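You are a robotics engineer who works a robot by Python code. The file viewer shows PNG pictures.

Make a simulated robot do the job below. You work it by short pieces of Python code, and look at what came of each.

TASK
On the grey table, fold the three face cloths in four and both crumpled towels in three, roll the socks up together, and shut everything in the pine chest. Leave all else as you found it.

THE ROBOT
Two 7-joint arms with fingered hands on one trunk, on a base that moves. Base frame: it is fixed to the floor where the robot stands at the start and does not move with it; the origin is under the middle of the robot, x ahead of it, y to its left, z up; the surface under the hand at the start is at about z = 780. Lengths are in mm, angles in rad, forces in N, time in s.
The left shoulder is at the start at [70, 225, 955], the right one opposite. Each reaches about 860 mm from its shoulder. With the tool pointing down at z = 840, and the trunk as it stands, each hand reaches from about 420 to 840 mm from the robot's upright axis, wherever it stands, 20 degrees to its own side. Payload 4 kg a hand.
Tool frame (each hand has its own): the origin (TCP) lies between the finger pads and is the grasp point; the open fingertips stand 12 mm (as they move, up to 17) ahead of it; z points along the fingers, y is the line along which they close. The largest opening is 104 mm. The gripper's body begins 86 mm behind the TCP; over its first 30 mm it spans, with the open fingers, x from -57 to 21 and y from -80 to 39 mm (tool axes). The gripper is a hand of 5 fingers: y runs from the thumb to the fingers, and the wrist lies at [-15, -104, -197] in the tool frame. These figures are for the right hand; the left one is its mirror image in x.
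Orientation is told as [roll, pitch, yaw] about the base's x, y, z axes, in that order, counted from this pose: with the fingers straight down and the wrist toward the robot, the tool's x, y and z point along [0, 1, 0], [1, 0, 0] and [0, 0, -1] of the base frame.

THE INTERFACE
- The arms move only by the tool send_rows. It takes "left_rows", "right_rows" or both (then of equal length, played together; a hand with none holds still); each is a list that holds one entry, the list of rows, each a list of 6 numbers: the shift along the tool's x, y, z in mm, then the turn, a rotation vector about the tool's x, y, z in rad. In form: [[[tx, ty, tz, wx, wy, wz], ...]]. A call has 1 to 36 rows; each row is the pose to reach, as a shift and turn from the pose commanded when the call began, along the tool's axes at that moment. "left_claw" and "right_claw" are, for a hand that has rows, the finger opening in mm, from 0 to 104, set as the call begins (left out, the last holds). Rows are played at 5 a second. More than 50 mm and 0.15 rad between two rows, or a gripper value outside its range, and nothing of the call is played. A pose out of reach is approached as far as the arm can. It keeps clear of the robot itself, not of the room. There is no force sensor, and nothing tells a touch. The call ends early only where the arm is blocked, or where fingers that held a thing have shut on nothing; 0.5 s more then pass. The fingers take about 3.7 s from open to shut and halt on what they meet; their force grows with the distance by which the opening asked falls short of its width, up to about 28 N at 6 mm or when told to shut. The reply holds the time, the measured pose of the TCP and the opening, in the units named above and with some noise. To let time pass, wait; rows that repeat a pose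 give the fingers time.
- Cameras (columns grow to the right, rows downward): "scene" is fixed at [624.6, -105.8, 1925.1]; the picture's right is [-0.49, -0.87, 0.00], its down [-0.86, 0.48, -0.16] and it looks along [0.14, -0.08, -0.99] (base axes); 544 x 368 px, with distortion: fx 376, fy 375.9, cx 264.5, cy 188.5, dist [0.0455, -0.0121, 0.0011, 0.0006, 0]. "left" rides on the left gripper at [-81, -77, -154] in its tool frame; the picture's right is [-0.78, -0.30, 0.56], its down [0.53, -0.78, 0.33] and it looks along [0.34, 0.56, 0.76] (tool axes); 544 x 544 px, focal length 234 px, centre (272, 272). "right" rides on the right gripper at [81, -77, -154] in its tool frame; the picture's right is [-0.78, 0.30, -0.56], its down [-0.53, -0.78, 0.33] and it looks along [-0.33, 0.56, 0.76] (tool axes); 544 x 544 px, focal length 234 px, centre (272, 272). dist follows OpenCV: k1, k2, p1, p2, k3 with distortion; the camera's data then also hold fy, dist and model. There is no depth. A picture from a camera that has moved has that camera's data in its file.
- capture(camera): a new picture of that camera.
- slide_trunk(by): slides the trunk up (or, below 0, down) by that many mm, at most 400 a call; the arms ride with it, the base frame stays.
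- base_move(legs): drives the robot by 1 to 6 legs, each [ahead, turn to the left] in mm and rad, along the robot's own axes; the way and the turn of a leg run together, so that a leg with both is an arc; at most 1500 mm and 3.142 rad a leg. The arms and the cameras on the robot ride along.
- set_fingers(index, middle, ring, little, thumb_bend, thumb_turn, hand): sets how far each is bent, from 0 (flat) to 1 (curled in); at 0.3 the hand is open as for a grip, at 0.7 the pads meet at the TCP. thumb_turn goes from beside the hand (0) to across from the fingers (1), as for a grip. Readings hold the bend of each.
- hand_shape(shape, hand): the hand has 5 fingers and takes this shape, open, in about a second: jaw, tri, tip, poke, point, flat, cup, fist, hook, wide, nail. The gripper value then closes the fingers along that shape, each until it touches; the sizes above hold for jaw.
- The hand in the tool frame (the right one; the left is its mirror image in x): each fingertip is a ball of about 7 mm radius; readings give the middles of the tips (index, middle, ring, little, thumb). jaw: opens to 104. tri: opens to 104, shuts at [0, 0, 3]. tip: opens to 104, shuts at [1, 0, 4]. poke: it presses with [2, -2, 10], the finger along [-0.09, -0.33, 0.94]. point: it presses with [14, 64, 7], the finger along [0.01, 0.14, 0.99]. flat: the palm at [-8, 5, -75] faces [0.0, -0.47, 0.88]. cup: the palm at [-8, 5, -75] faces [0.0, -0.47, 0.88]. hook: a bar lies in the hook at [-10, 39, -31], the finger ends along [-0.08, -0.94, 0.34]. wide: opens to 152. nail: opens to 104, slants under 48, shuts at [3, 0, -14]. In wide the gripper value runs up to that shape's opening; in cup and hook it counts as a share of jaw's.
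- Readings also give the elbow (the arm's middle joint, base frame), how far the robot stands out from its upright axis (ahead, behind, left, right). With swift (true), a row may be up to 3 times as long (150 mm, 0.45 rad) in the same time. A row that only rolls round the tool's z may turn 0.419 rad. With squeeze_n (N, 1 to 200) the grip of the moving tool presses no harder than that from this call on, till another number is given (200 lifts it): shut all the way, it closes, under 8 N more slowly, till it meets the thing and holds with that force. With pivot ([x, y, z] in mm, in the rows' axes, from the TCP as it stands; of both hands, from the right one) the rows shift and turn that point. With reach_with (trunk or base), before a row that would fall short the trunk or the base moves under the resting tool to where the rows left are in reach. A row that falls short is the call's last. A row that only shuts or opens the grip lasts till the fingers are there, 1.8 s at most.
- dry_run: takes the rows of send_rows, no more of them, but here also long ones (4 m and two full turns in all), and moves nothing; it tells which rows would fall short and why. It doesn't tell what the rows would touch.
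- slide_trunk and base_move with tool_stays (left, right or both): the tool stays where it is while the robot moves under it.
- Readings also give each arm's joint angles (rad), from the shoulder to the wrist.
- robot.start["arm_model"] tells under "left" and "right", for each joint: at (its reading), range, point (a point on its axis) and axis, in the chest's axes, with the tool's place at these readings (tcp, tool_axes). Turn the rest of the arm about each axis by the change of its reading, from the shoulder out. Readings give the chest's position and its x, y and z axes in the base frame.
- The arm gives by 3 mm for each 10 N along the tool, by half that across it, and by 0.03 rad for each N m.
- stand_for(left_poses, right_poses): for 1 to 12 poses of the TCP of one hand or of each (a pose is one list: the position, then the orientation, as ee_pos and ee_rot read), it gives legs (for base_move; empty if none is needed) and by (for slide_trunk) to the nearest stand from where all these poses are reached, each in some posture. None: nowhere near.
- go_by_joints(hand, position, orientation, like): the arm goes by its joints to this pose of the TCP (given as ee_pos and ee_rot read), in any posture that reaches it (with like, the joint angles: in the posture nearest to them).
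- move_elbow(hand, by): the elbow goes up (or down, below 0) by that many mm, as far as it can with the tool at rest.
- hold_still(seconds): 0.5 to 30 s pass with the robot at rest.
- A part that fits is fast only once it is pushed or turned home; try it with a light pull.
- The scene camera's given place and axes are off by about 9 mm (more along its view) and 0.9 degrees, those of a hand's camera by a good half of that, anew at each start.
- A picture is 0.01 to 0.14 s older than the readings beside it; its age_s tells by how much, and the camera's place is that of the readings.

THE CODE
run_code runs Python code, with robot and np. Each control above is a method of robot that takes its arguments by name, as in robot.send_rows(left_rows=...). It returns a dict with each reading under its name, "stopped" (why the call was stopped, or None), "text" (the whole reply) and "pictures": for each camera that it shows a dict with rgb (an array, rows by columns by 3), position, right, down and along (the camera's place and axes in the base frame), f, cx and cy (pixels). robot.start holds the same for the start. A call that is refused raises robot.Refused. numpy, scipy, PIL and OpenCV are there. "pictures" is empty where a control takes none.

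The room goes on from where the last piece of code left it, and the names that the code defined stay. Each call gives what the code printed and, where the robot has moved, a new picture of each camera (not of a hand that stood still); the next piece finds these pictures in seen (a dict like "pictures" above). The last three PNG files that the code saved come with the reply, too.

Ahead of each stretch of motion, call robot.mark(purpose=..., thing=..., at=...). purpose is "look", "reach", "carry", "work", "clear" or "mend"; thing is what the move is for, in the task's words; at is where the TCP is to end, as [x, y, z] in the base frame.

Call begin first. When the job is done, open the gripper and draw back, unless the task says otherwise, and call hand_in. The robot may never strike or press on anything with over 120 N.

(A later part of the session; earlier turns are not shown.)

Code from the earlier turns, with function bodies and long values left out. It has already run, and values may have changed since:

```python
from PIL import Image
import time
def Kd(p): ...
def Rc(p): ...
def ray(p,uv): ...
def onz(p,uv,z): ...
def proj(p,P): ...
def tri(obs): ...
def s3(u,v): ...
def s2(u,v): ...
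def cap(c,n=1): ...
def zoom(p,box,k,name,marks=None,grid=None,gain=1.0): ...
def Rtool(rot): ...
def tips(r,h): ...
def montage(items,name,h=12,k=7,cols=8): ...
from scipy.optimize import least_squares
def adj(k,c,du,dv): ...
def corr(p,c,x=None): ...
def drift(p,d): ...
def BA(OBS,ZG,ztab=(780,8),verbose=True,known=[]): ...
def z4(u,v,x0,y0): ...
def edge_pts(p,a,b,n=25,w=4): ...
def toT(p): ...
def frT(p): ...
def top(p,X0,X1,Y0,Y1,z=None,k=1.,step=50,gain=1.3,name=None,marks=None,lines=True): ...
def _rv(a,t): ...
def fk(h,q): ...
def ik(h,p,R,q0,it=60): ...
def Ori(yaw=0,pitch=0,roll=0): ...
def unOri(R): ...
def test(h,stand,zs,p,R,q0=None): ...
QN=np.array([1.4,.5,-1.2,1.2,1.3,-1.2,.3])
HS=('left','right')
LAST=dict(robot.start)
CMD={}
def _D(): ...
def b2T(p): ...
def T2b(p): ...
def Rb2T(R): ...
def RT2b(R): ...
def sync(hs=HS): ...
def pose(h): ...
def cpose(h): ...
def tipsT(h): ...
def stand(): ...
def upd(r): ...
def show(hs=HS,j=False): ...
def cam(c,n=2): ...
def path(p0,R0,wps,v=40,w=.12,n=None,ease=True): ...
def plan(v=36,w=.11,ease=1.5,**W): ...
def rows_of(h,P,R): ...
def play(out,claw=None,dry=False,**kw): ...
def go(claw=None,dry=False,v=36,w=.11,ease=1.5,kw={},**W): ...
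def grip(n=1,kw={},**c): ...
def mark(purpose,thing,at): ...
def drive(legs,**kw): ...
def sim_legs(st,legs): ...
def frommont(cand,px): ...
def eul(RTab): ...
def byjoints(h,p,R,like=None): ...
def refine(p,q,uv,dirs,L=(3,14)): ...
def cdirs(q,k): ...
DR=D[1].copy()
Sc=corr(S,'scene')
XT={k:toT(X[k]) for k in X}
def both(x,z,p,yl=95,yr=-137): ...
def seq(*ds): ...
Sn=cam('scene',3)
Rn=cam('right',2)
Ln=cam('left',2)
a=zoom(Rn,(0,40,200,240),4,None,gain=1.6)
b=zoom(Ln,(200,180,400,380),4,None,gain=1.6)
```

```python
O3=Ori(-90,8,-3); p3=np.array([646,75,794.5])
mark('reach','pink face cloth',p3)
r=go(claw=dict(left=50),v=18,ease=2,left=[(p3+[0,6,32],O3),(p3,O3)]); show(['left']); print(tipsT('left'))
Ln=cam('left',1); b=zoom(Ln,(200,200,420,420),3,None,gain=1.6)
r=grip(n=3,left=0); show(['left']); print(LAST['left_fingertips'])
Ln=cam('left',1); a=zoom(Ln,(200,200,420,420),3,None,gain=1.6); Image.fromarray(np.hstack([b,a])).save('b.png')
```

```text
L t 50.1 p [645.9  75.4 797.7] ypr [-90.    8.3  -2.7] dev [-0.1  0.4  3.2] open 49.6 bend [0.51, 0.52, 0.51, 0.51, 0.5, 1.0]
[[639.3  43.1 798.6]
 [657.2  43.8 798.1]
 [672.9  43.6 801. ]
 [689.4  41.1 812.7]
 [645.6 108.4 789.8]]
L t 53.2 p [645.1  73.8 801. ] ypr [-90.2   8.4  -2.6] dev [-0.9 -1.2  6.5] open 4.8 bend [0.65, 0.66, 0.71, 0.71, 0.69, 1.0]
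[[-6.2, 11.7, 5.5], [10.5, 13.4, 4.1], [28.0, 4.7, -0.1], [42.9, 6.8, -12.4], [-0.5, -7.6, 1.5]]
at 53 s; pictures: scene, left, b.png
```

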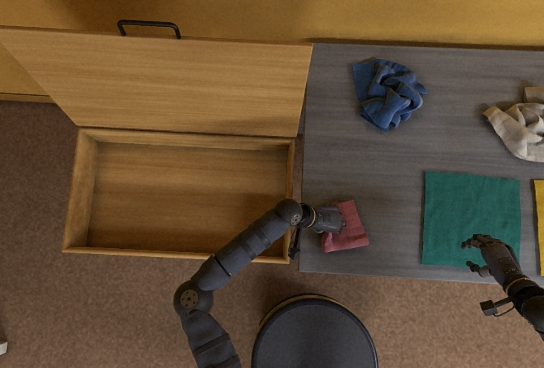

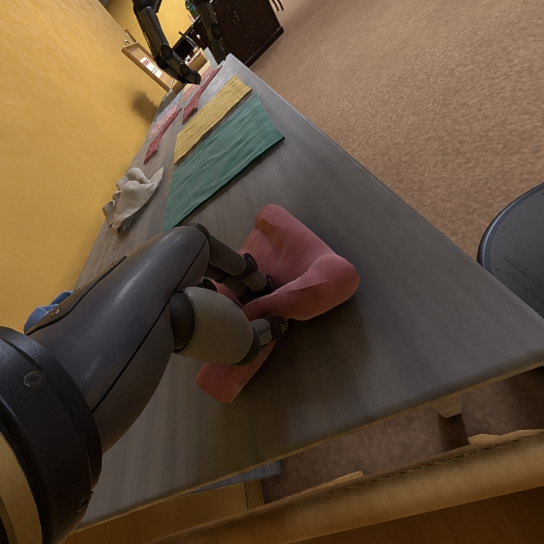

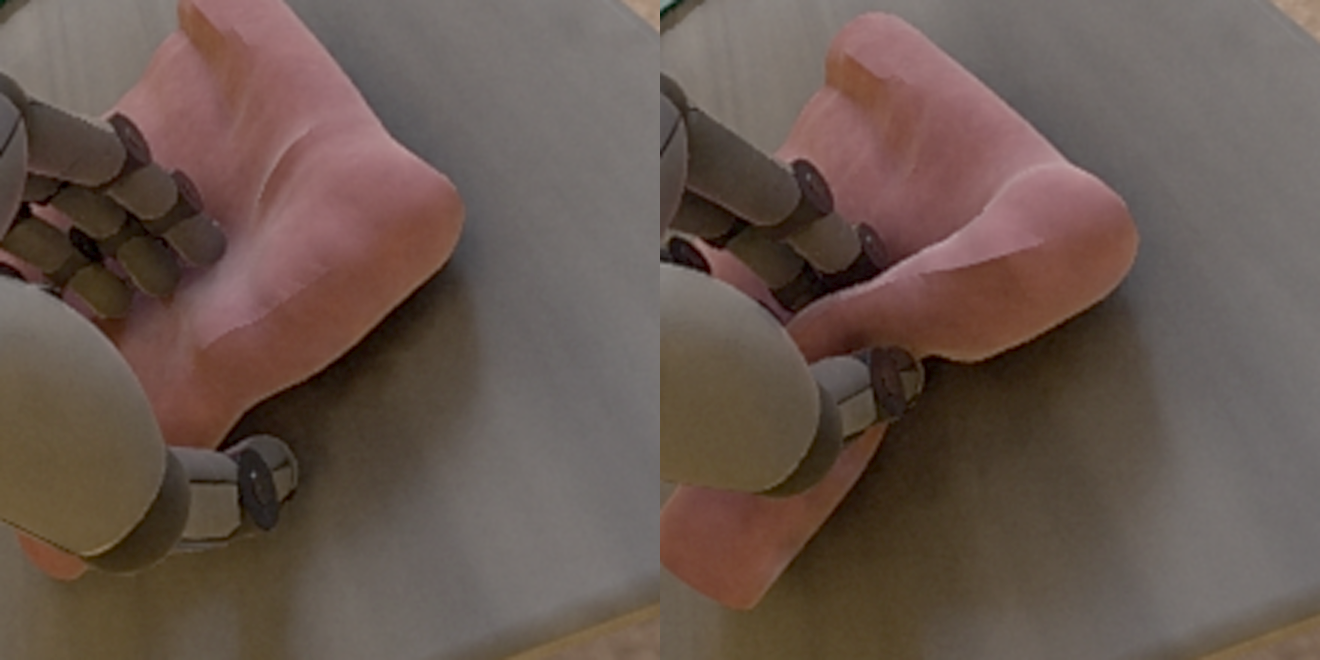

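```python
W=dict(left=[((642,72,880),Ori(-85,3,-3)),((590,130,935),None),((490,245,925),None),((465,285,870),Ori(0,0,-3))])
go(dry=True,**W)
mark('carry','pink face cloth',(465,285,870))
r=go(v=26,w=.09,ease=2,**W); show(['left'],j=True); time.sleep(1)
Ln=cam('left',1); zoom(Ln,(170,200,430,460),3,'a.png',gain=1.6)
```

```text
dry 18 rows: left hand would fall short: row 15, 16, 17, 18 (row 15: joint 4 at its end (1 is at the shoulder); short by 19.0 mm and 0.105 rad; the last pose is in reach with the trunk moved by -150.0 mm; with reach_with the robot looks for a place from which the rows are in reach)
resync left [ 26.  -39.6  55.3] time_s: 57.3
left_ee_pos: [544.9, -59.8, 925.3]
left_ee_rot: [-0.061, -0.007, -0.918]
left_opening: 2.7
left_shape: jaw
left_bend: [0.67, 0.65, 0.71, 0.71, 0.69, 1.0]
left_fingertips: [[-9.5, 9.8, 5.0], [11.5, 13.0, 4.2], [28.0, 2.6, 0.0], [41.8, 4.7, -12.0], [2.8, -9.1, 1.7]]
left_joint angles: [1.808, 1.388, -1.614, 2.508, 1.306, -1.154, 0.878]
left_elbow: [521.0, 350.0, 1093.0]
left hand out of
L t 57.3 p [491.  245.4 925.3] ypr [-19.7   0.4  -3.5] dev [0. 0. 0.] open 2.7 bend [0.67, 0.65, 0.71, 0.71, 0.69, 1.0] q [1.808, 1.388, -1.614, 2.508, 1.306, -1.154, 0.878]
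at 58 s; pictures: scene, left, a.png
```

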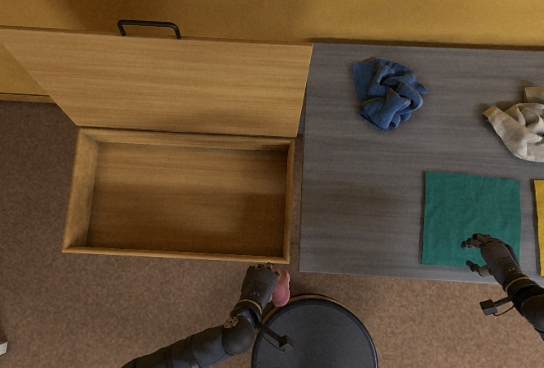

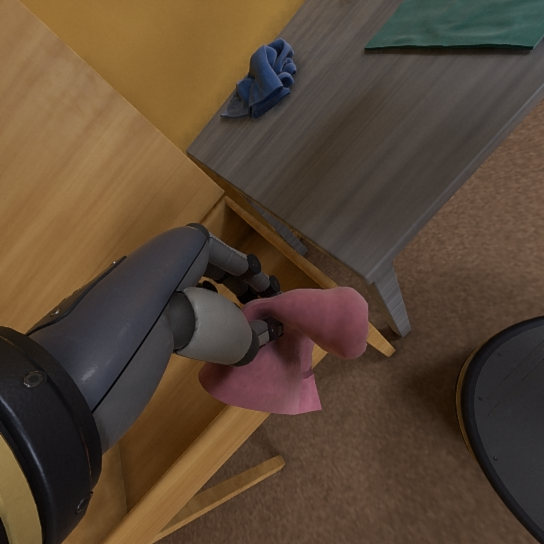

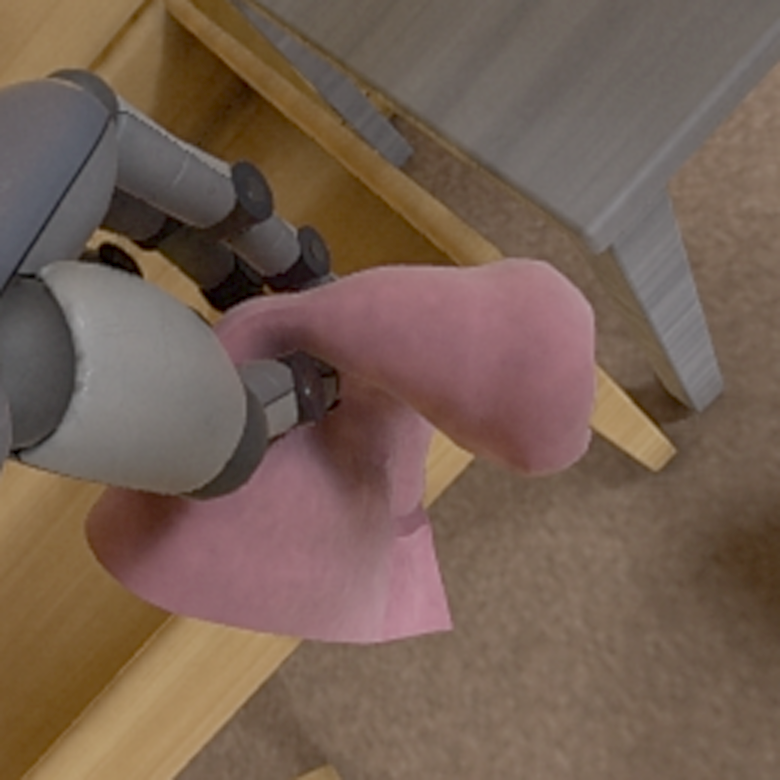

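```python
def play(out,claw=None,dry=False,check=True,**kw):
    n=len(next(iter(out.values()))[0]); claw=claw or {}
    for i in range(0,n,36):
        a={h+'_rows':[rows_of(h,out[h][0][i:i+36],out[h][1][i:i+36])] for h in out}
        if dry or check:
            t=robot.dry_run(**a)['text']; t=' | '.join(l for l in t.split('\n') if 'fingertips at' not in l)
            if dry: print('dry',n,'rows:',t); return 'every row is in reach' in t
            if 'every row is in reach' not in t: raise RuntimeError('not played: '+t)
        if i==0: a.update({h+'_claw':float(c) for h,c in claw.items()})
        r=upd(robot.send_rows(**a,**kw)); bad=bool(r['stopped'])
        for h in out:
            k=min(i+35,n-1); CMD[h]=(T2b(out[h][0][k]),RT2b(out[h][1][k]))
            if r['stopped'] or np.linalg.norm(CMD[h][0]-LAST[h+'_ee_pos'])>14: print('resync',h,pose(h)[0]-cpose(h)[0],r['text'].split('chest axes')[-1][-400:]); sync([h]); bad=True
        if bad: raise RuntimeError('stopped: %s'%r['stopped'])
    return r
Oc=Ori(0,-15,-3)
W=dict(left=[((492,275,880),Ori(-5,-13,-3)),((505,288,825),Oc),((570,290,790),Oc),((645,290,715),Oc),((720,290,675),Oc),((815,290,662),Oc)])
mark('carry','pink face cloth',(815,290,662))
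r=go(v=22,w=.09,ease=2,**W); show(['left'],j=True)
Ln=cam('left',1); zoom(Ln,(170,200,490,520),3,'a.png',gain=1.6)
```

```text
L t 63.8 p [815.3 290.4 663.5] ypr [ -0.2 -14.7  -3.1] dev [0.3 0.4 1.5] open 2.4 bend [0.67, 0.65, 0.71, 0.71, 0.69, 1.0] q [1.286, 0.363, -1.693, 0.56, 1.573, -0.836, 0.246]
at 64 s; pictures: scene, left, a.png
```

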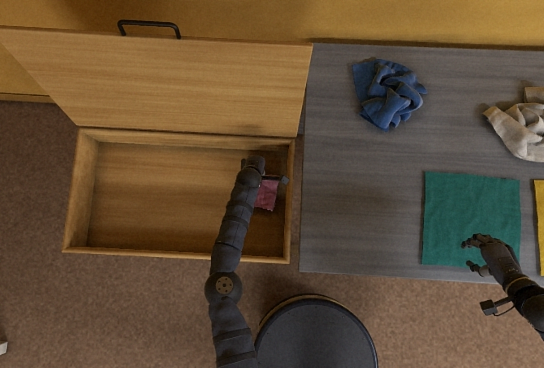

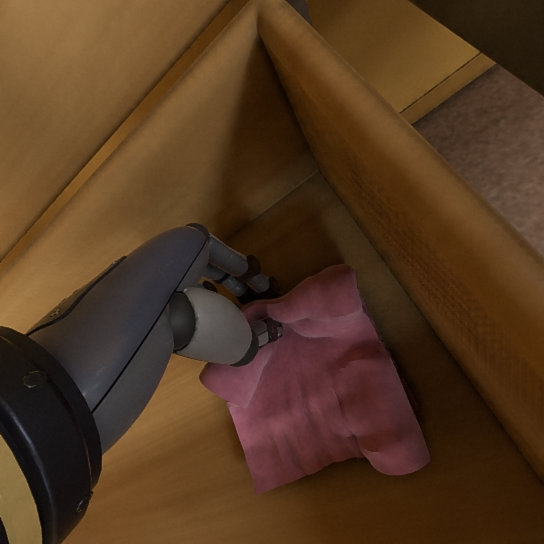

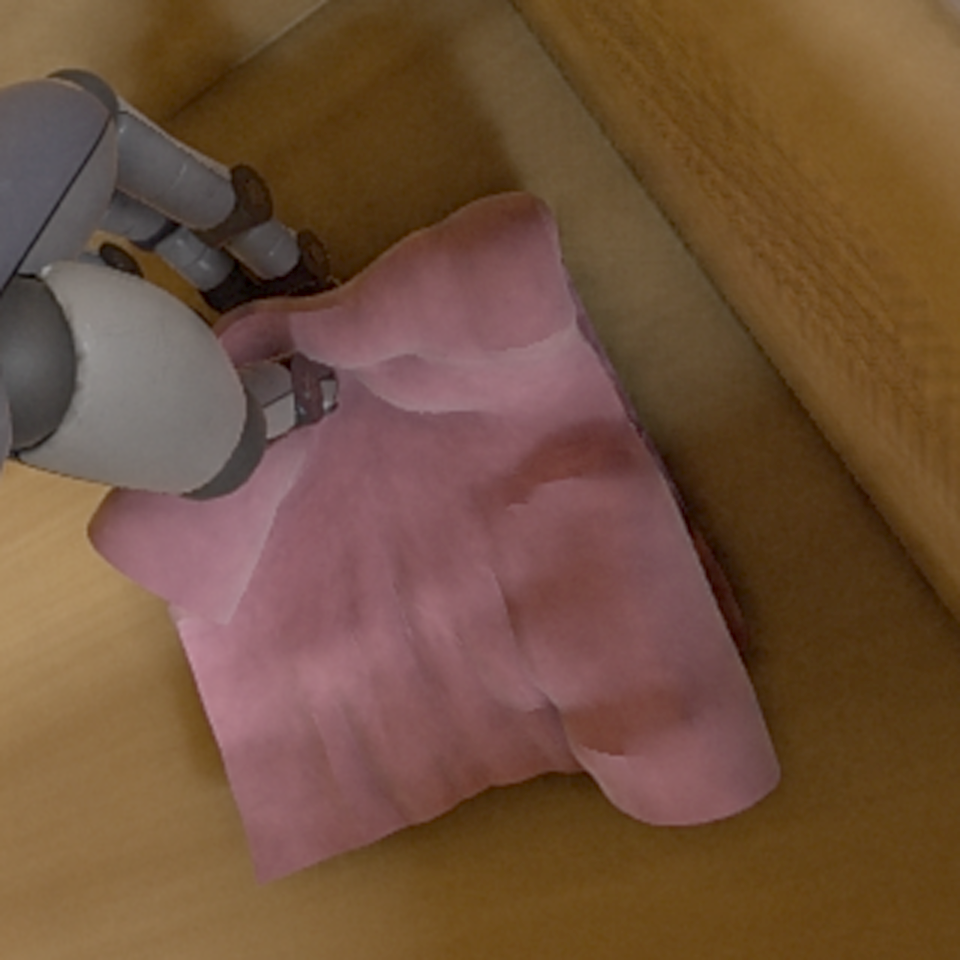

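```python
mark('clear','pink face cloth',(700,260,900))
r=go(claw=dict(left=36),v=4,ease=.5,left=[((822,290,666),None)])
r=go(v=28,left=[((835,290,700),Ori(0,-10,-3)),((815,290,790),None),((700,260,900),Ori(0,0,-3))]); show(['left'])
Sn=cam('scene',3);Ln=cam('left',2)
Image.fromarray(np.hstack([top(p,640,920,180,420,k=2.5,z=655,gain=1.6) for p in (Sn,Ln)])).save('a.png')
```

```text
L t 67.9 p [700.1 260.7 901. ] ypr [ 0.5  0.1 -2.8] dev [0.1 0.7 1. ] open 37.7 bend [0.56, 0.56, 0.56, 0.56, 0.55, 1.0]
at 68 s; pictures: scene, left, a.png
```

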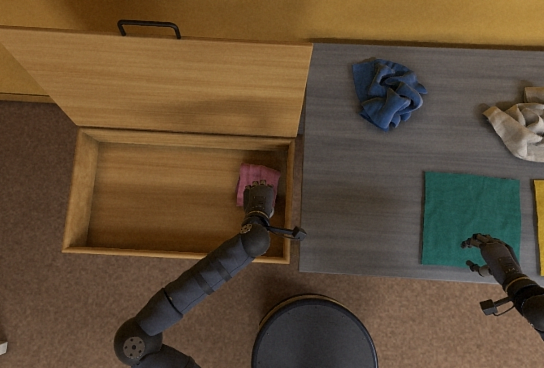

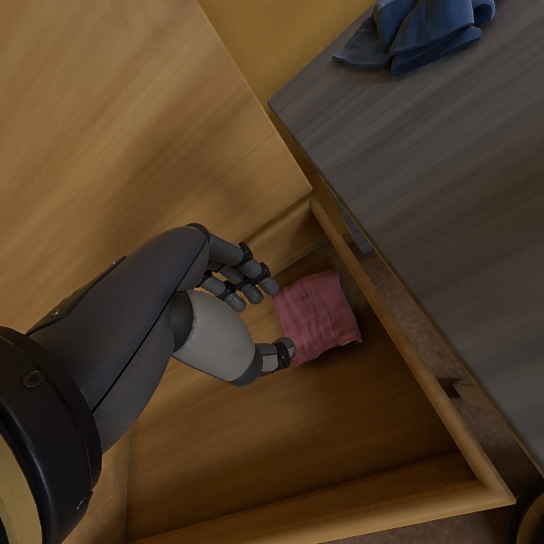

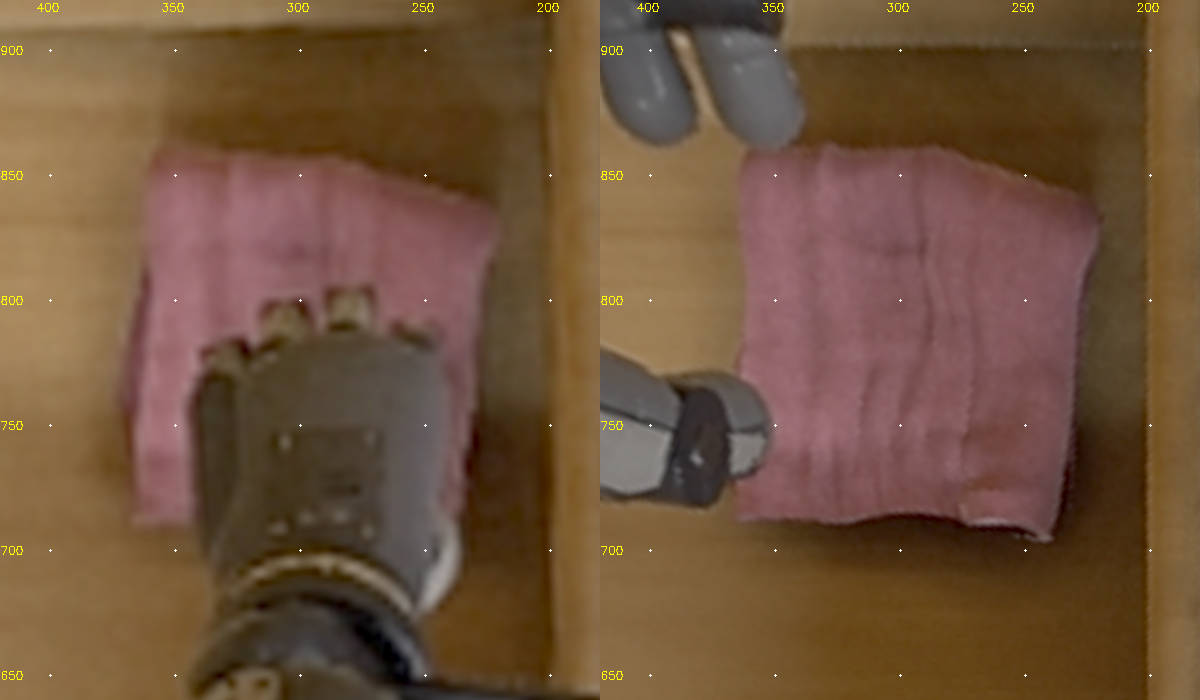

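```python
Ln=cam('left',6); Sn=cam('scene',8)
Image.fromarray(np.hstack([zoom(Ln,(262,255,382,385),6,None,gain=2.0),zoom(Sn,(228,155,288,220),12,None,gain=2.0)])).save('a.png')
```

```text
at 68 s; pictures: a.png
```

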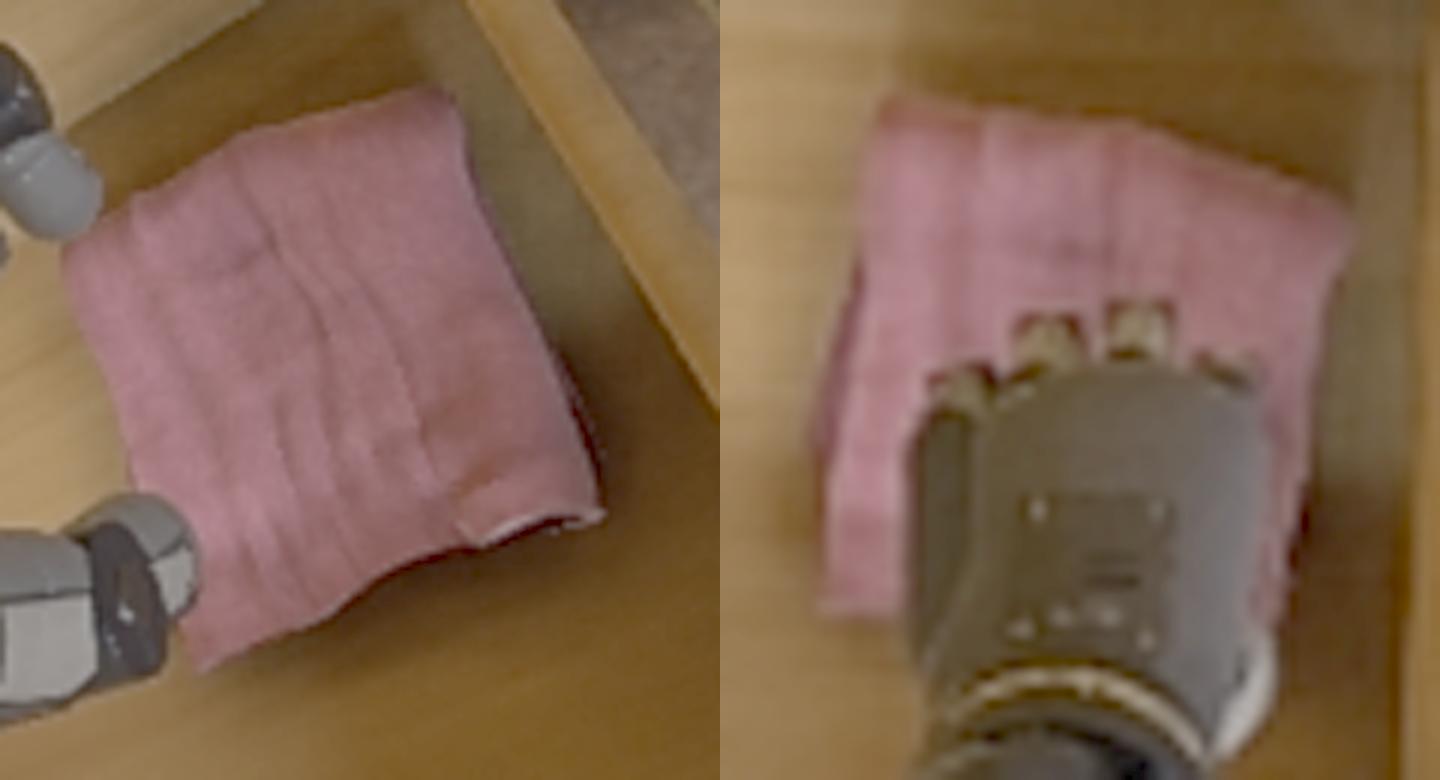

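```python
Sn=cam('scene',4);Rn=cam('right',3); Image.fromarray(np.hstack([top(p,520,860,-540,-180,k=2,z=785) for p in (Sc,Rn)])).save('a.png')
OL=Ori(-2.3,1.2,-5);OR_=Ori(-2.3,1.2,5)
pl=np.array([688,-236,791.5]);pr=np.array([678,-468,792])
W=dict(left=[((695,-100,890),None),(pl+[0,10,45],OL),(pl,OL)],right=[((640,-420,890),None),(pr+[-3,3,45],OR_),(pr,OR_)])
go(dry=True,**W)
np.set_printoptions(precision=2)
for hd in (0,-15): print(test('left',(102,30,hd),LAST['chest position'][2],pl,OL,QN)[:3])
print(LAST['chest position'])
```

```text
dry 17 rows: left hand would fall short: row 15, 16, 17 (row 15: the arm would meet the robot's body; short by 27.0 mm and 0.0 rad; no clear posture reaches the last pose from here; it does with the tool turned by [-0.262, -0.052, 0.017] rad about the base axes; with reach_with the robot looks for a place from which the rows are in reach)
(array([ 1.32, -0.38, -1.49,  0.71,  0.66, -1.21,  1.31]), np.float64(109.44077687850836), np.float64(0.020000000000000018))
(array([ 1.31, -0.07, -1.47,  1.12,  0.64, -1.39,  1.5 ]), np.float64(2.6884799775694217e-13), np.float64(0.3311246137855892))
[102.4, -29.7, 1074.2]
at 68 s; pictures: scene, a.png
```

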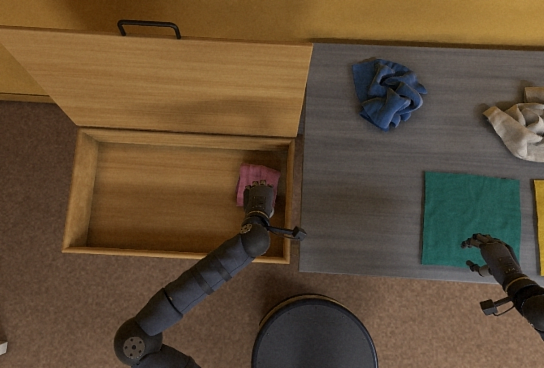

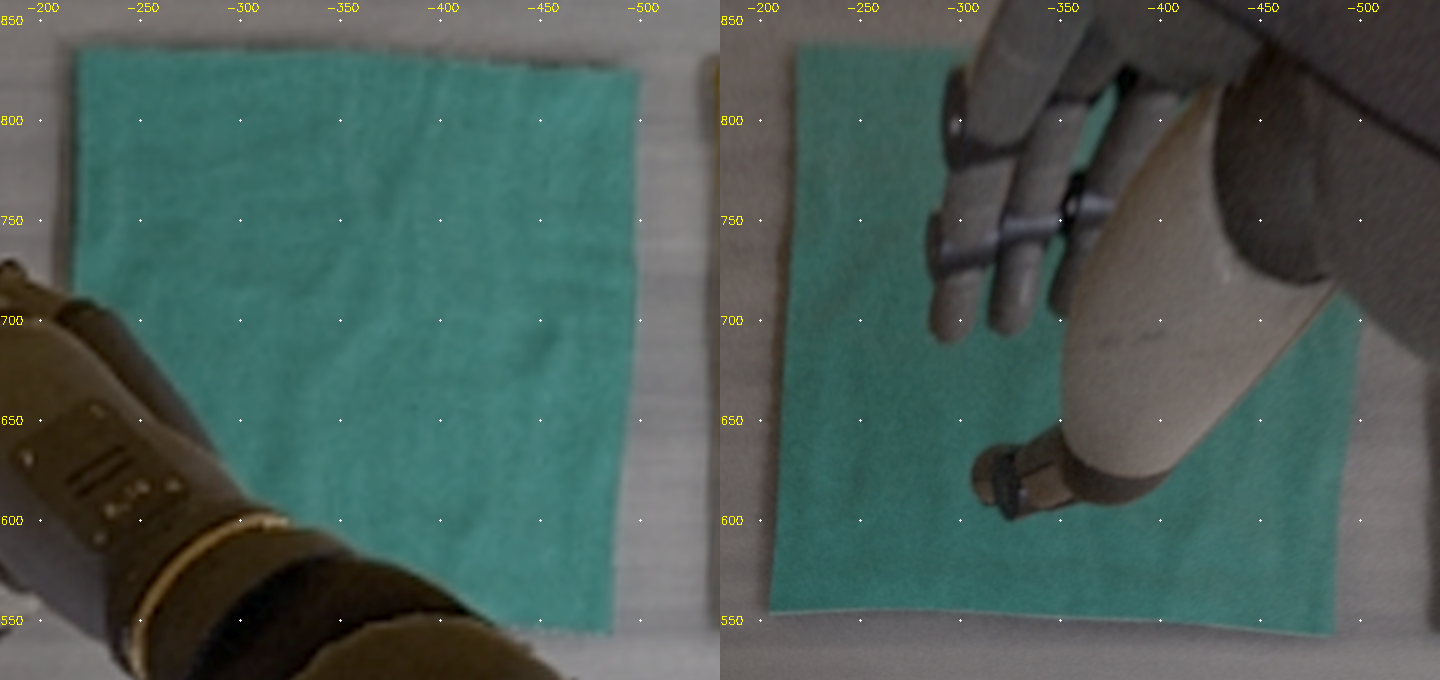

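```python
np.set_printoptions(precision=1)
mark('reach','green face cloth',(742,-14,900))
drive([(0,-25)]); show()
def reloc(spec,n=2,apply=True,pic=None):
    "spec: {camera: [landmark names]}; fits the base drift"
    global DR
    obs=[];items=[]
    for c,ks in spec.items():
        p=corr(cap(c,n),c); q=drift(p,DR)
        for k in ks.split():
            u,ds=cdirs(q,k)
            if min(u)<16 or max(u)>528: print('out',c,k); continue
            u2=refine(p,q,u,ds); obs.append((p,k,u2)); items.append((c[0]+' '+k,p,u2))
    f=lambda d: np.r_[np.concatenate([proj(drift(p,d),frT(XT[k]))-u for p,k,u in obs]),(d-DR)/[10,10,15]]
    s=least_squares(f,DR,loss='soft_l1'); print('drift',DR,'->',s.x,'res',s.fun[:-3].round(1))
    if pic: montage(items,pic)
    if apply: DR=s.x
    return s.x
reloc(dict(left='greenBL greenFL tabBL greenBR',right='greenFL greenFR greenBL'),apply=False,pic='a.png')
```

```text
stand [103.1  28.2 -25.3]
L t 69.7 p [741.5 -17.2 900.2] ypr [-25.6  -0.   -2.9] dev [0. 0. 0.] open 37.7 bend [0.56, 0.56, 0.56, 0.56, 0.55, 1.0]
R t 69.7 p [ 409.7 -458.1  904.6] ypr [-15.4   4.9   5.1] dev [0. 0. 0.] open 31.3 bend [0.58, 0.59, 0.59, 0.58, 0.57, 1.0]
out left greenFL
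out left greenBR
out right greenFL
drift [ 0.6 -1.3  3.5] -> [-10.1 -12.6  28.2] res [ 1.6 -0.7 -1.9  7.8 -1.5 -1.5  1.   0.3]
at 70 s; pictures: scene, right, left, a.png
```

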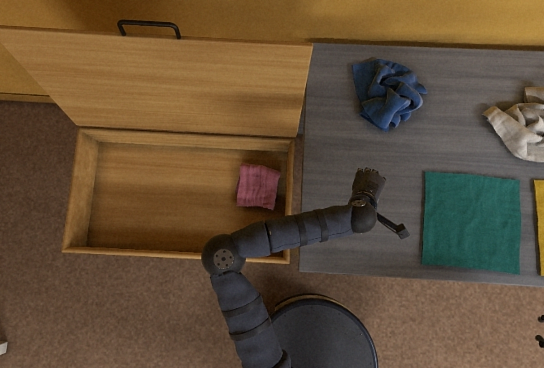

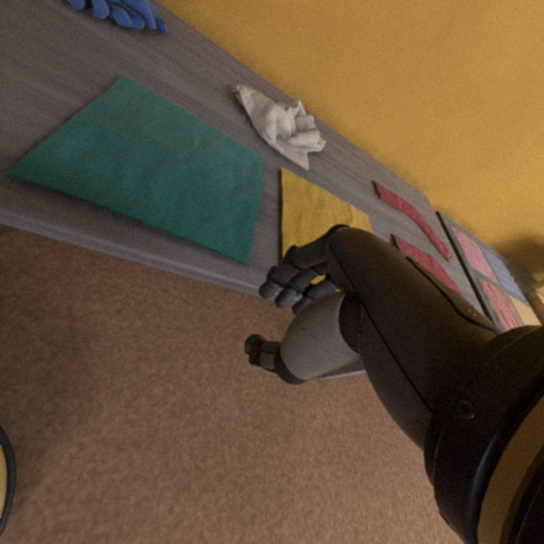

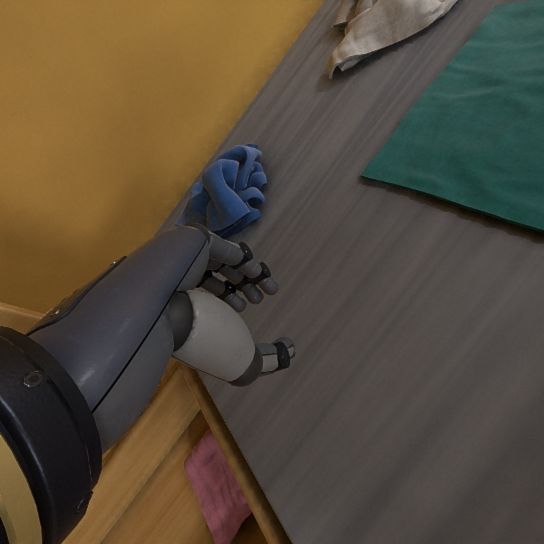

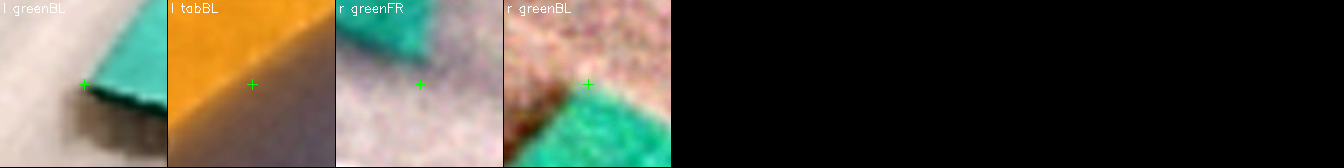

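```python
def fitdr(obs,apply=True):
    "obs: (camera picture corrected but undrifted, table point, uv)"
    global DR
    f=lambda d: np.r_[np.concatenate([proj(drift(p,d),frT(P))-u for p,P,u in obs]),(d-DR)/[5,5,10]]
    s=least_squares(f,DR,loss='soft_l1'); print('drift',DR,'->',s.x,'res',s.fun[:-3].round(1))
    if apply: DR=s.x
Lp=corr(cap('left',2),'left');Rp=corr(cap('right',2),'right')
fitdr([(Lp,XT['greenBL'],(361,175.5)),(Rp,XT['greenBL'],(122,75)),(Rp,XT['greenBR'],(265,158)),(Rp,XT['greenFR'],(248.5,264)),(Rp,XT['greenFL'],(6,173))])
ms=[XT[k] for k in XT if 'green' in k]
Image.fromarray(np.hstack([top(drift(p,DR),500,860,-540,-180,k=1.8,z=785,marks=ms) for p in (Lp,Rp)])).save('a.png')
top(drift(Rp,DR),450,1300,-1500,-400,k=.9,step=100,name='b.png');
```

```text
drift [ 0.6 -1.3  3.5] -> [ 4.5 -0.9  4.8] res [ 0.1  0.1 -0.2 -0.8  0.2  1.1  0.8  0.2 -0.1 -1. ]
at 70 s; pictures: a.png, b.png
```

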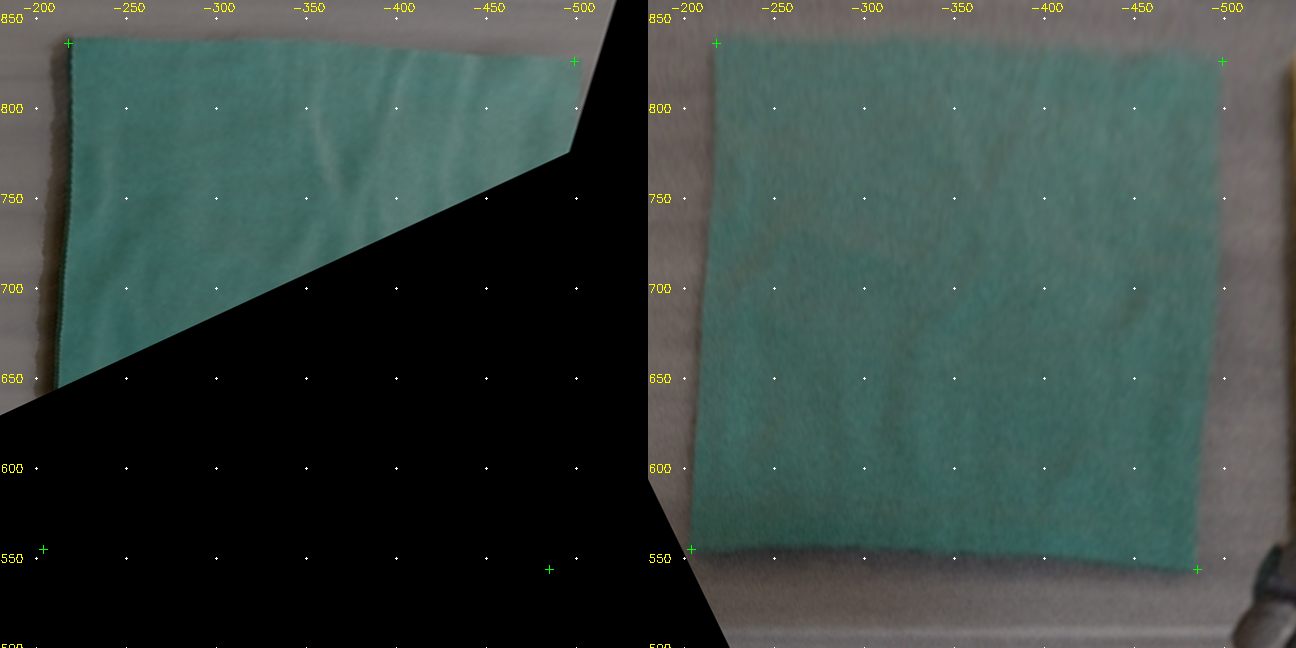

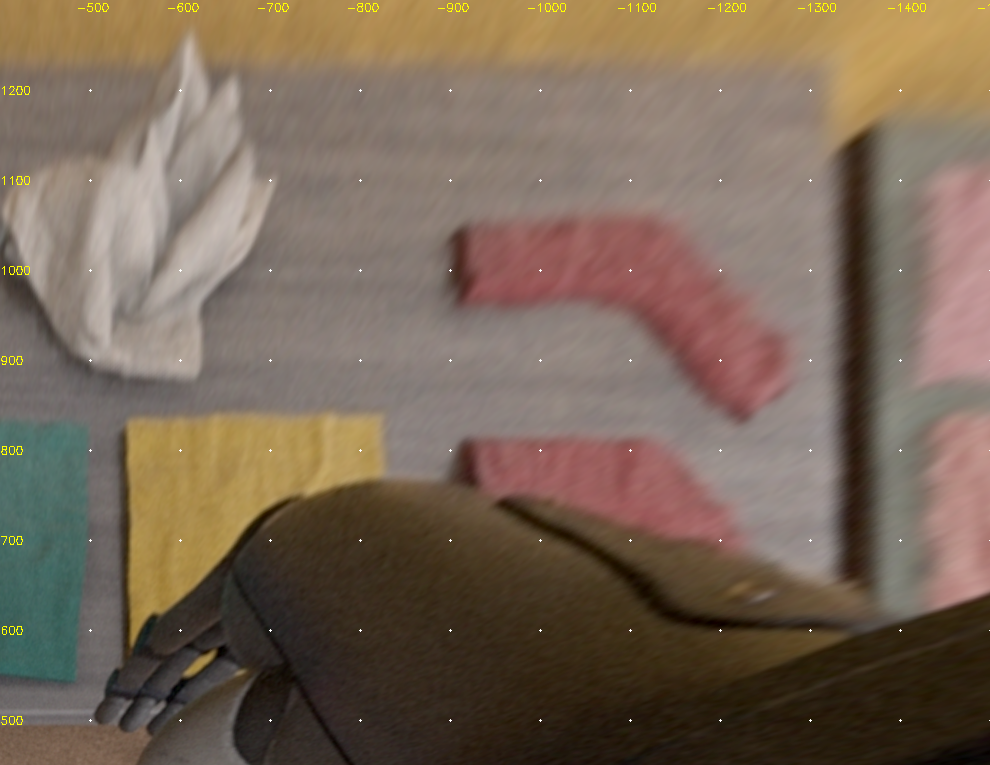

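```python
pl=np.array([690,-238,792.]);pr=np.array([681,-470,792])
W=dict(left=[((715,-150,885),None),(pl+[0,8,40],OL),(pl,OL)],right=[((570,-465,890),None),(pr+[-8,0,40],OR_),(pr,OR_)])
mark('reach','green face cloth',pl)
r=go(claw=dict(left=56,right=56),ease=2.5,v=32,**W); show()
for h in HS: print(tipsT(h)[:,2])
dz=[(pose(h)[0]-cpose(h)[0])[2] for h in HS]
if min(dz)>1.2:
    mark('work','green face cloth',pl); r=grip(n=3,left=0,right=0); show()
```

```text
L t 72.8 p [ 689.6 -237.8  794.5] ypr [-2.4  1.1 -5.2] dev [-0.4  0.2  2.5] open 55.8 bend [0.49, 0.49, 0.48, 0.48, 0.5, 1.0]
R t 72.8 p [ 680.9 -469.7  794.5] ypr [-2.4  1.5  5.2] dev [-0.1  0.3  2.5] open 56.1 bend [0.48, 0.49, 0.49, 0.49, 0.5, 1.0]
[791.2 790.7 792.6 803.3 790.3]
[792.1 790.2 792.4 804.2 789.9]
L t 76.3 p [ 688.9 -238.   795.2] ypr [-2.4  1.1 -5.3] dev [-1.1 -0.   3.2] open 0.0 bend [0.69, 0.71, 0.72, 0.72, 0.67, 1.0]
R t 76.3 p [ 681.1 -468.9  796. ] ypr [-2.4  1.5  5.2] dev [0.1 1.1 4. ] open 0.0 bend [0.68, 0.71, 0.72, 0.72, 0.68, 1.0]
at 76 s; pictures: scene, right, left
```

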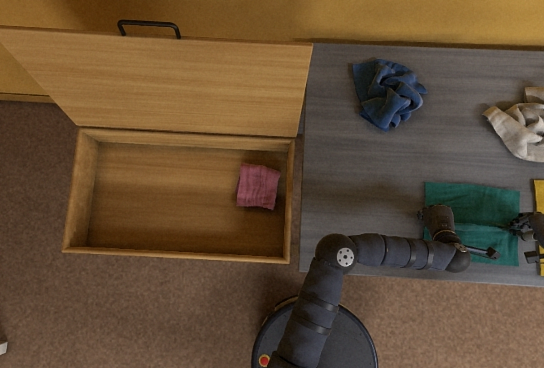

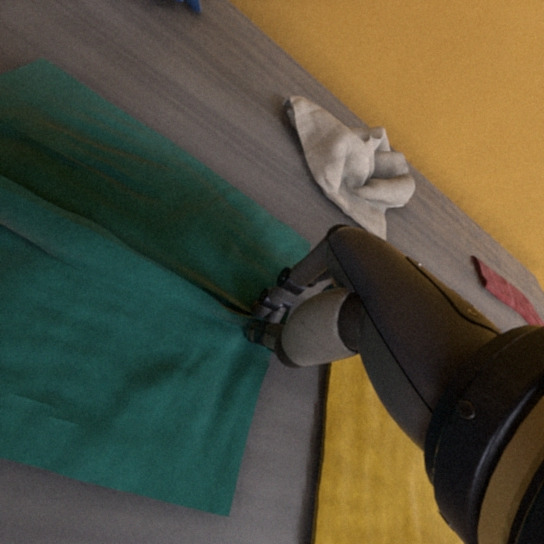

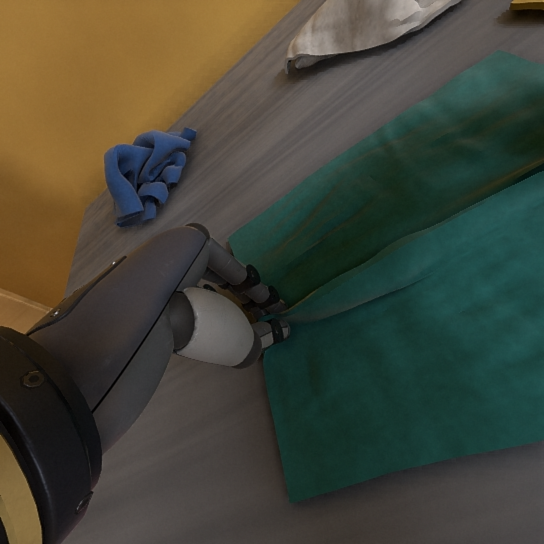

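```python
def two(x,y,z,p=None,d=116): return dict(left=((x,y+d,z),None if p is None else Ori(0,p,-5)),right=((x,y-d,z),None if p is None else Ori(0,p,5)))
W=seq(dict(left=(pl+[-10,4,65],None),right=(pr+[-6,4,65],None)),two(590,-315,922,-5),two(492,-275,900,-15),two(480,-266,848,-15),two(545,-266,812,-15),two(685,-266,802,-15))
mark('work','green face cloth',(685,-150,802))
r=go(v=22,ease=2,**W); show()
```

```text
L t 82.4 p [ 684.6 -150.6  802.5] ypr [  0.  -15.1  -5. ] dev [-0.4 -0.6  0.5] open 0.0 bend [0.7, 0.71, 0.72, 0.72, 0.68, 1.0]
R t 82.4 p [ 684.6 -381.9  802.3] ypr [  0.1 -15.    5.1] dev [-0.4  0.1  0.3] open 0.0 bend [0.69, 0.71, 0.72, 0.72, 0.68, 1.0]
at 82 s; pictures: scene, right, left
```

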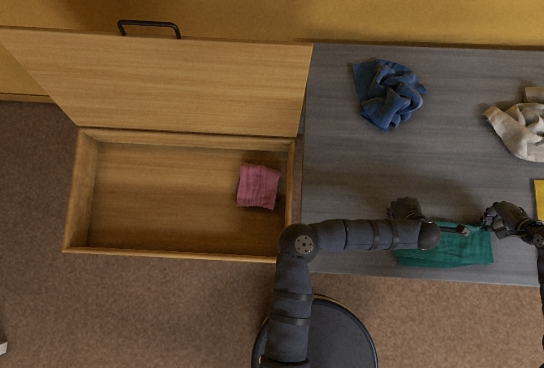

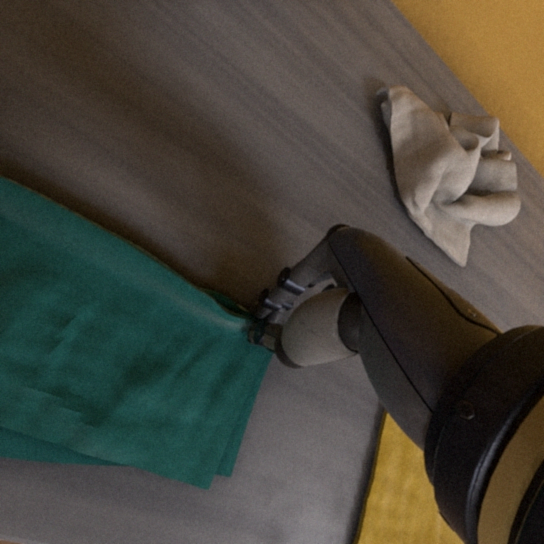

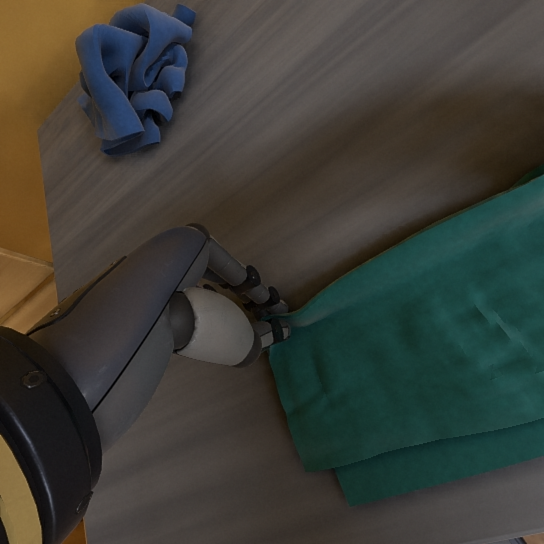

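```python
Ln=cam('left',2);Rn=cam('right',2);Sn=cam('scene',3)
Image.fromarray(np.vstack([top(p,520,740,-440,-90,k=2,z=786,gain=1.8) for p in (Ln,Rn)])).save('a.png')
```

```text
at 82 s; pictures: a.png
```

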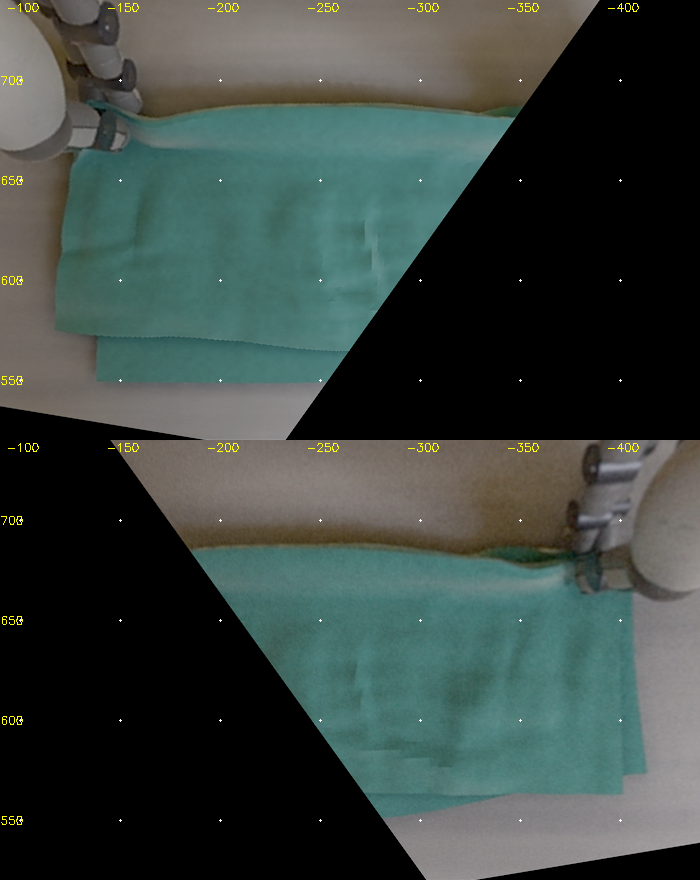

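```python
mark('clear','green face cloth',(700,-230,870))
r=go(claw=dict(left=34,right=34),v=4,ease=.5,**seq(two(693,-266,806,-15)))
r=go(v=24,left=[((712,-150,830),Ori(0,-13,-5)),((690,-190,875),Ori(-40,-3,-3)),((645,-255,860),Ori(-85,1,-3))],right=[((712,-382,830),Ori(0,-13,5)),((690,-440,885),Ori(0,-5,5)),((620,-530,905),Ori(10,3,5))]); show()
Ln=cam('left',2);Rn=cam('right',2);Sn=cam('scene',3)
Image.fromarray(np.hstack([top(p,520,760,-440,-90,k=1.5,z=787,gain=1.8) for p in (Sn,Ln,Rn)])).save('a.png')
```

```text
L t 87.3 p [ 645.  -255.7  860.3] ypr [-85.    0.9  -2.8] dev [-0.  -0.7  0.3] open 34.0 bend [0.57, 0.57, 0.57, 0.57, 0.57, 1.0]
R t 87.3 p [ 620.1 -529.9  904.5] ypr [9.9 3.1 5. ] dev [ 0.1  0.1 -0.5] open 36.0 bend [0.57, 0.57, 0.57, 0.57, 0.55, 1.0]
at 87 s; pictures: scene, right, left, a.png
```

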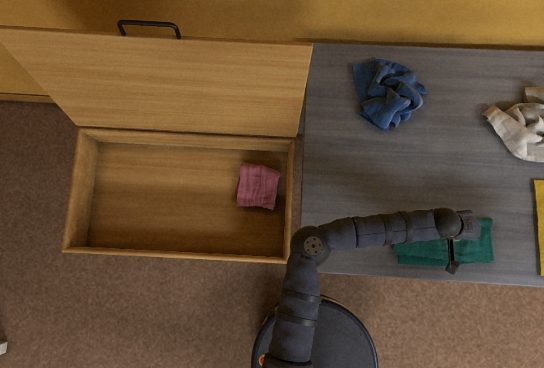

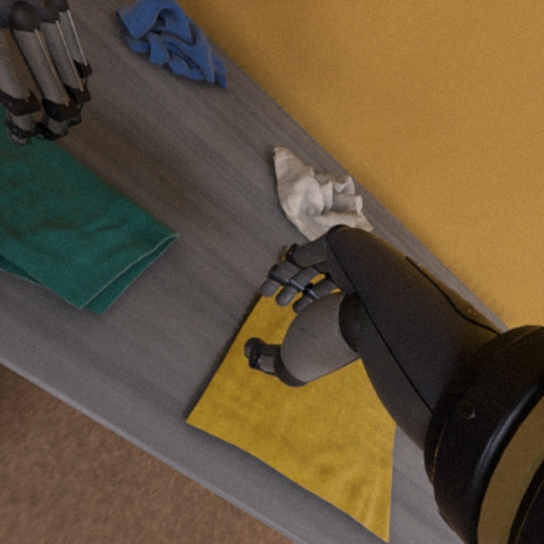

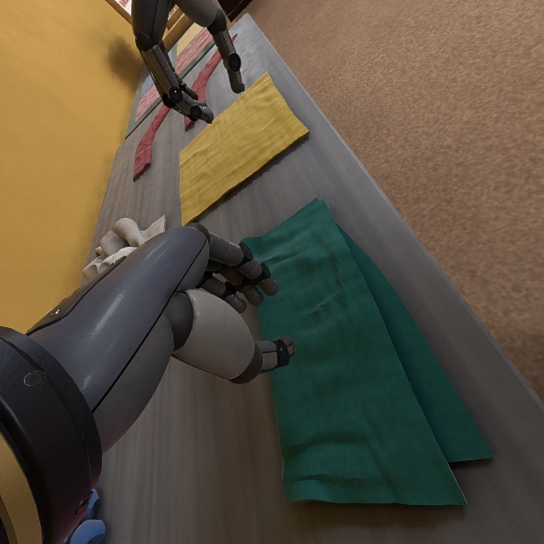

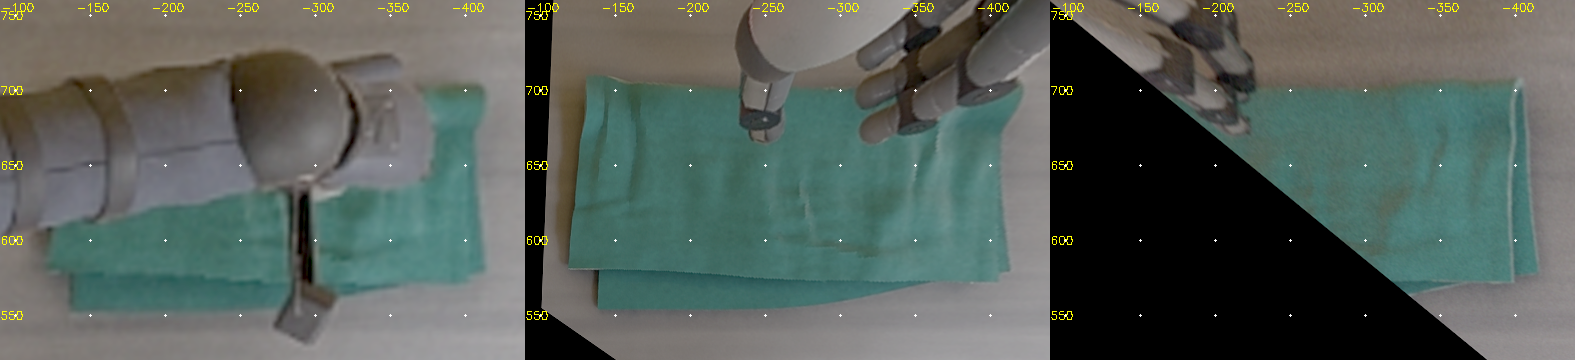

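```python
O2=Ori(-90,1.2,-3); p2=np.array([634,-267,793.])
mark('reach','green face cloth',p2)
r=go(claw=dict(left=56),ease=2,v=16,left=[(p2+[0,0,22],O2),(p2,O2)]); show(['left']); print(tipsT('left')[:,2])
mark('work','green face cloth',p2)
r=grip(n=3,left=0); show(['left'])
Ln=cam('left',2);Rn=cam('right',2);Sn=cam('scene',3)
Image.fromarray(np.hstack([top(p,520,760,-440,-90,k=1.5,z=787,gain=1.8) for p in (Sn,Ln,Rn)])).save('a.png')
```

```text
L t 89.1 p [ 633.8 -267.6  797. ] ypr [-90.2   1.2  -2.7] dev [-0.2 -0.6  4. ] open 55.4 bend [0.49, 0.49, 0.49, 0.49, 0.49, 1.0]
[793.4 793.  796.9 807.7 793.3]
L t 92.4 p [ 633.7 -267.6  797.2] ypr [-90.2   1.3  -2.7] dev [-0.3 -0.6  4.2] open 0.0 bend [0.7, 0.71, 0.71, 0.72, 0.63, 1.0]
at 93 s; pictures: scene, left, a.png
```

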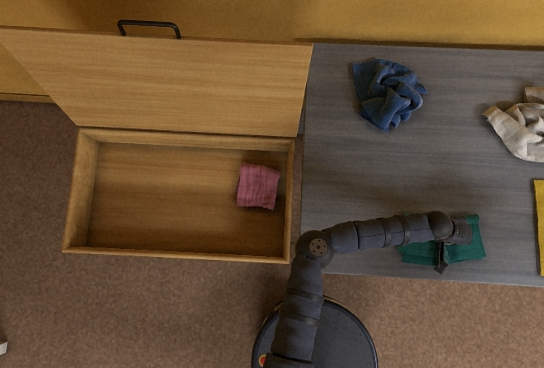

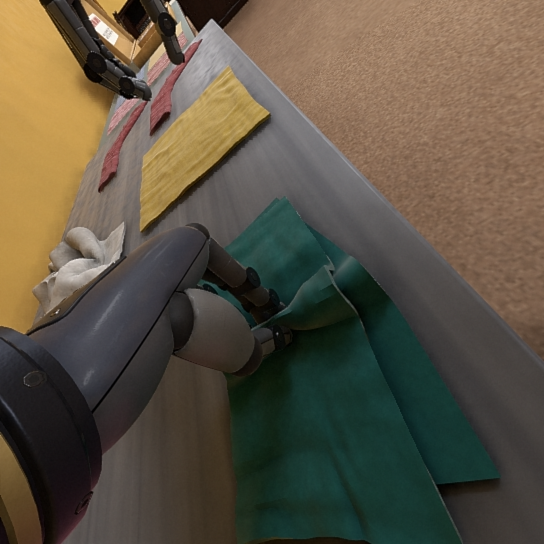

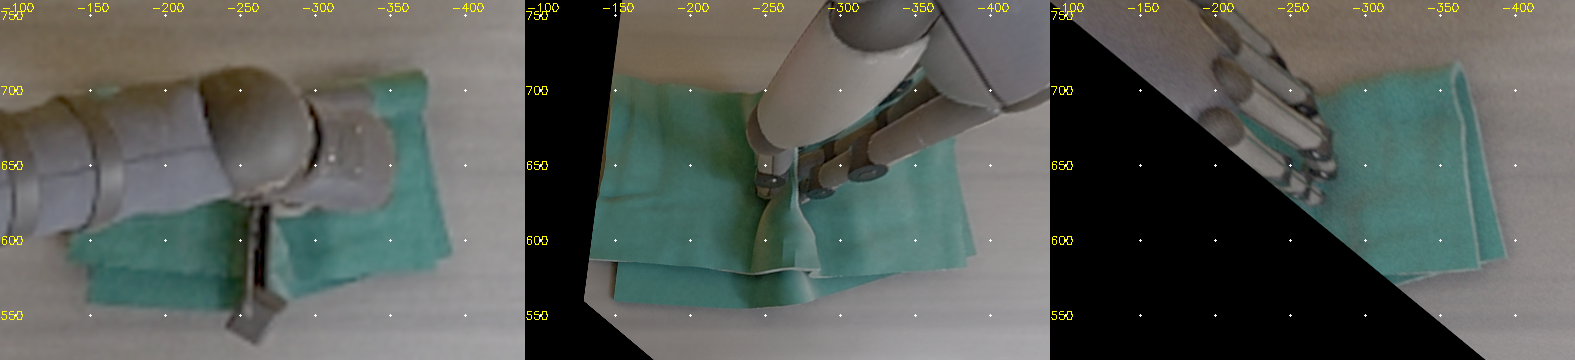

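```python
Oc=Ori(0,-15,-3)
mark('work','green face cloth',(685,-150,806))
r=go(v=22,w=.1,ease=2,left=[(p2+[-3,5,70],Ori(-85,0,-3)),((575,-210,925),None),((482,-160,905),Ori(-8,-13,-3)),((472,-150,850),Oc),((545,-150,814),Oc),((685,-150,806),Oc)]); show(['left'])
Ln=cam('left',2)
top(Ln,520,760,-260,-50,k=2.5,z=790,gain=1.8,name='a.png');
```

```text
L t 99.5 p [ 684.6 -150.3  806.5] ypr [ -0.2 -15.1  -3. ] dev [-0.4 -0.3  0.5] open 0.0 bend [0.71, 0.7, 0.71, 0.72, 0.64, 1.0]
at 100 s; pictures: scene, left, a.png
```

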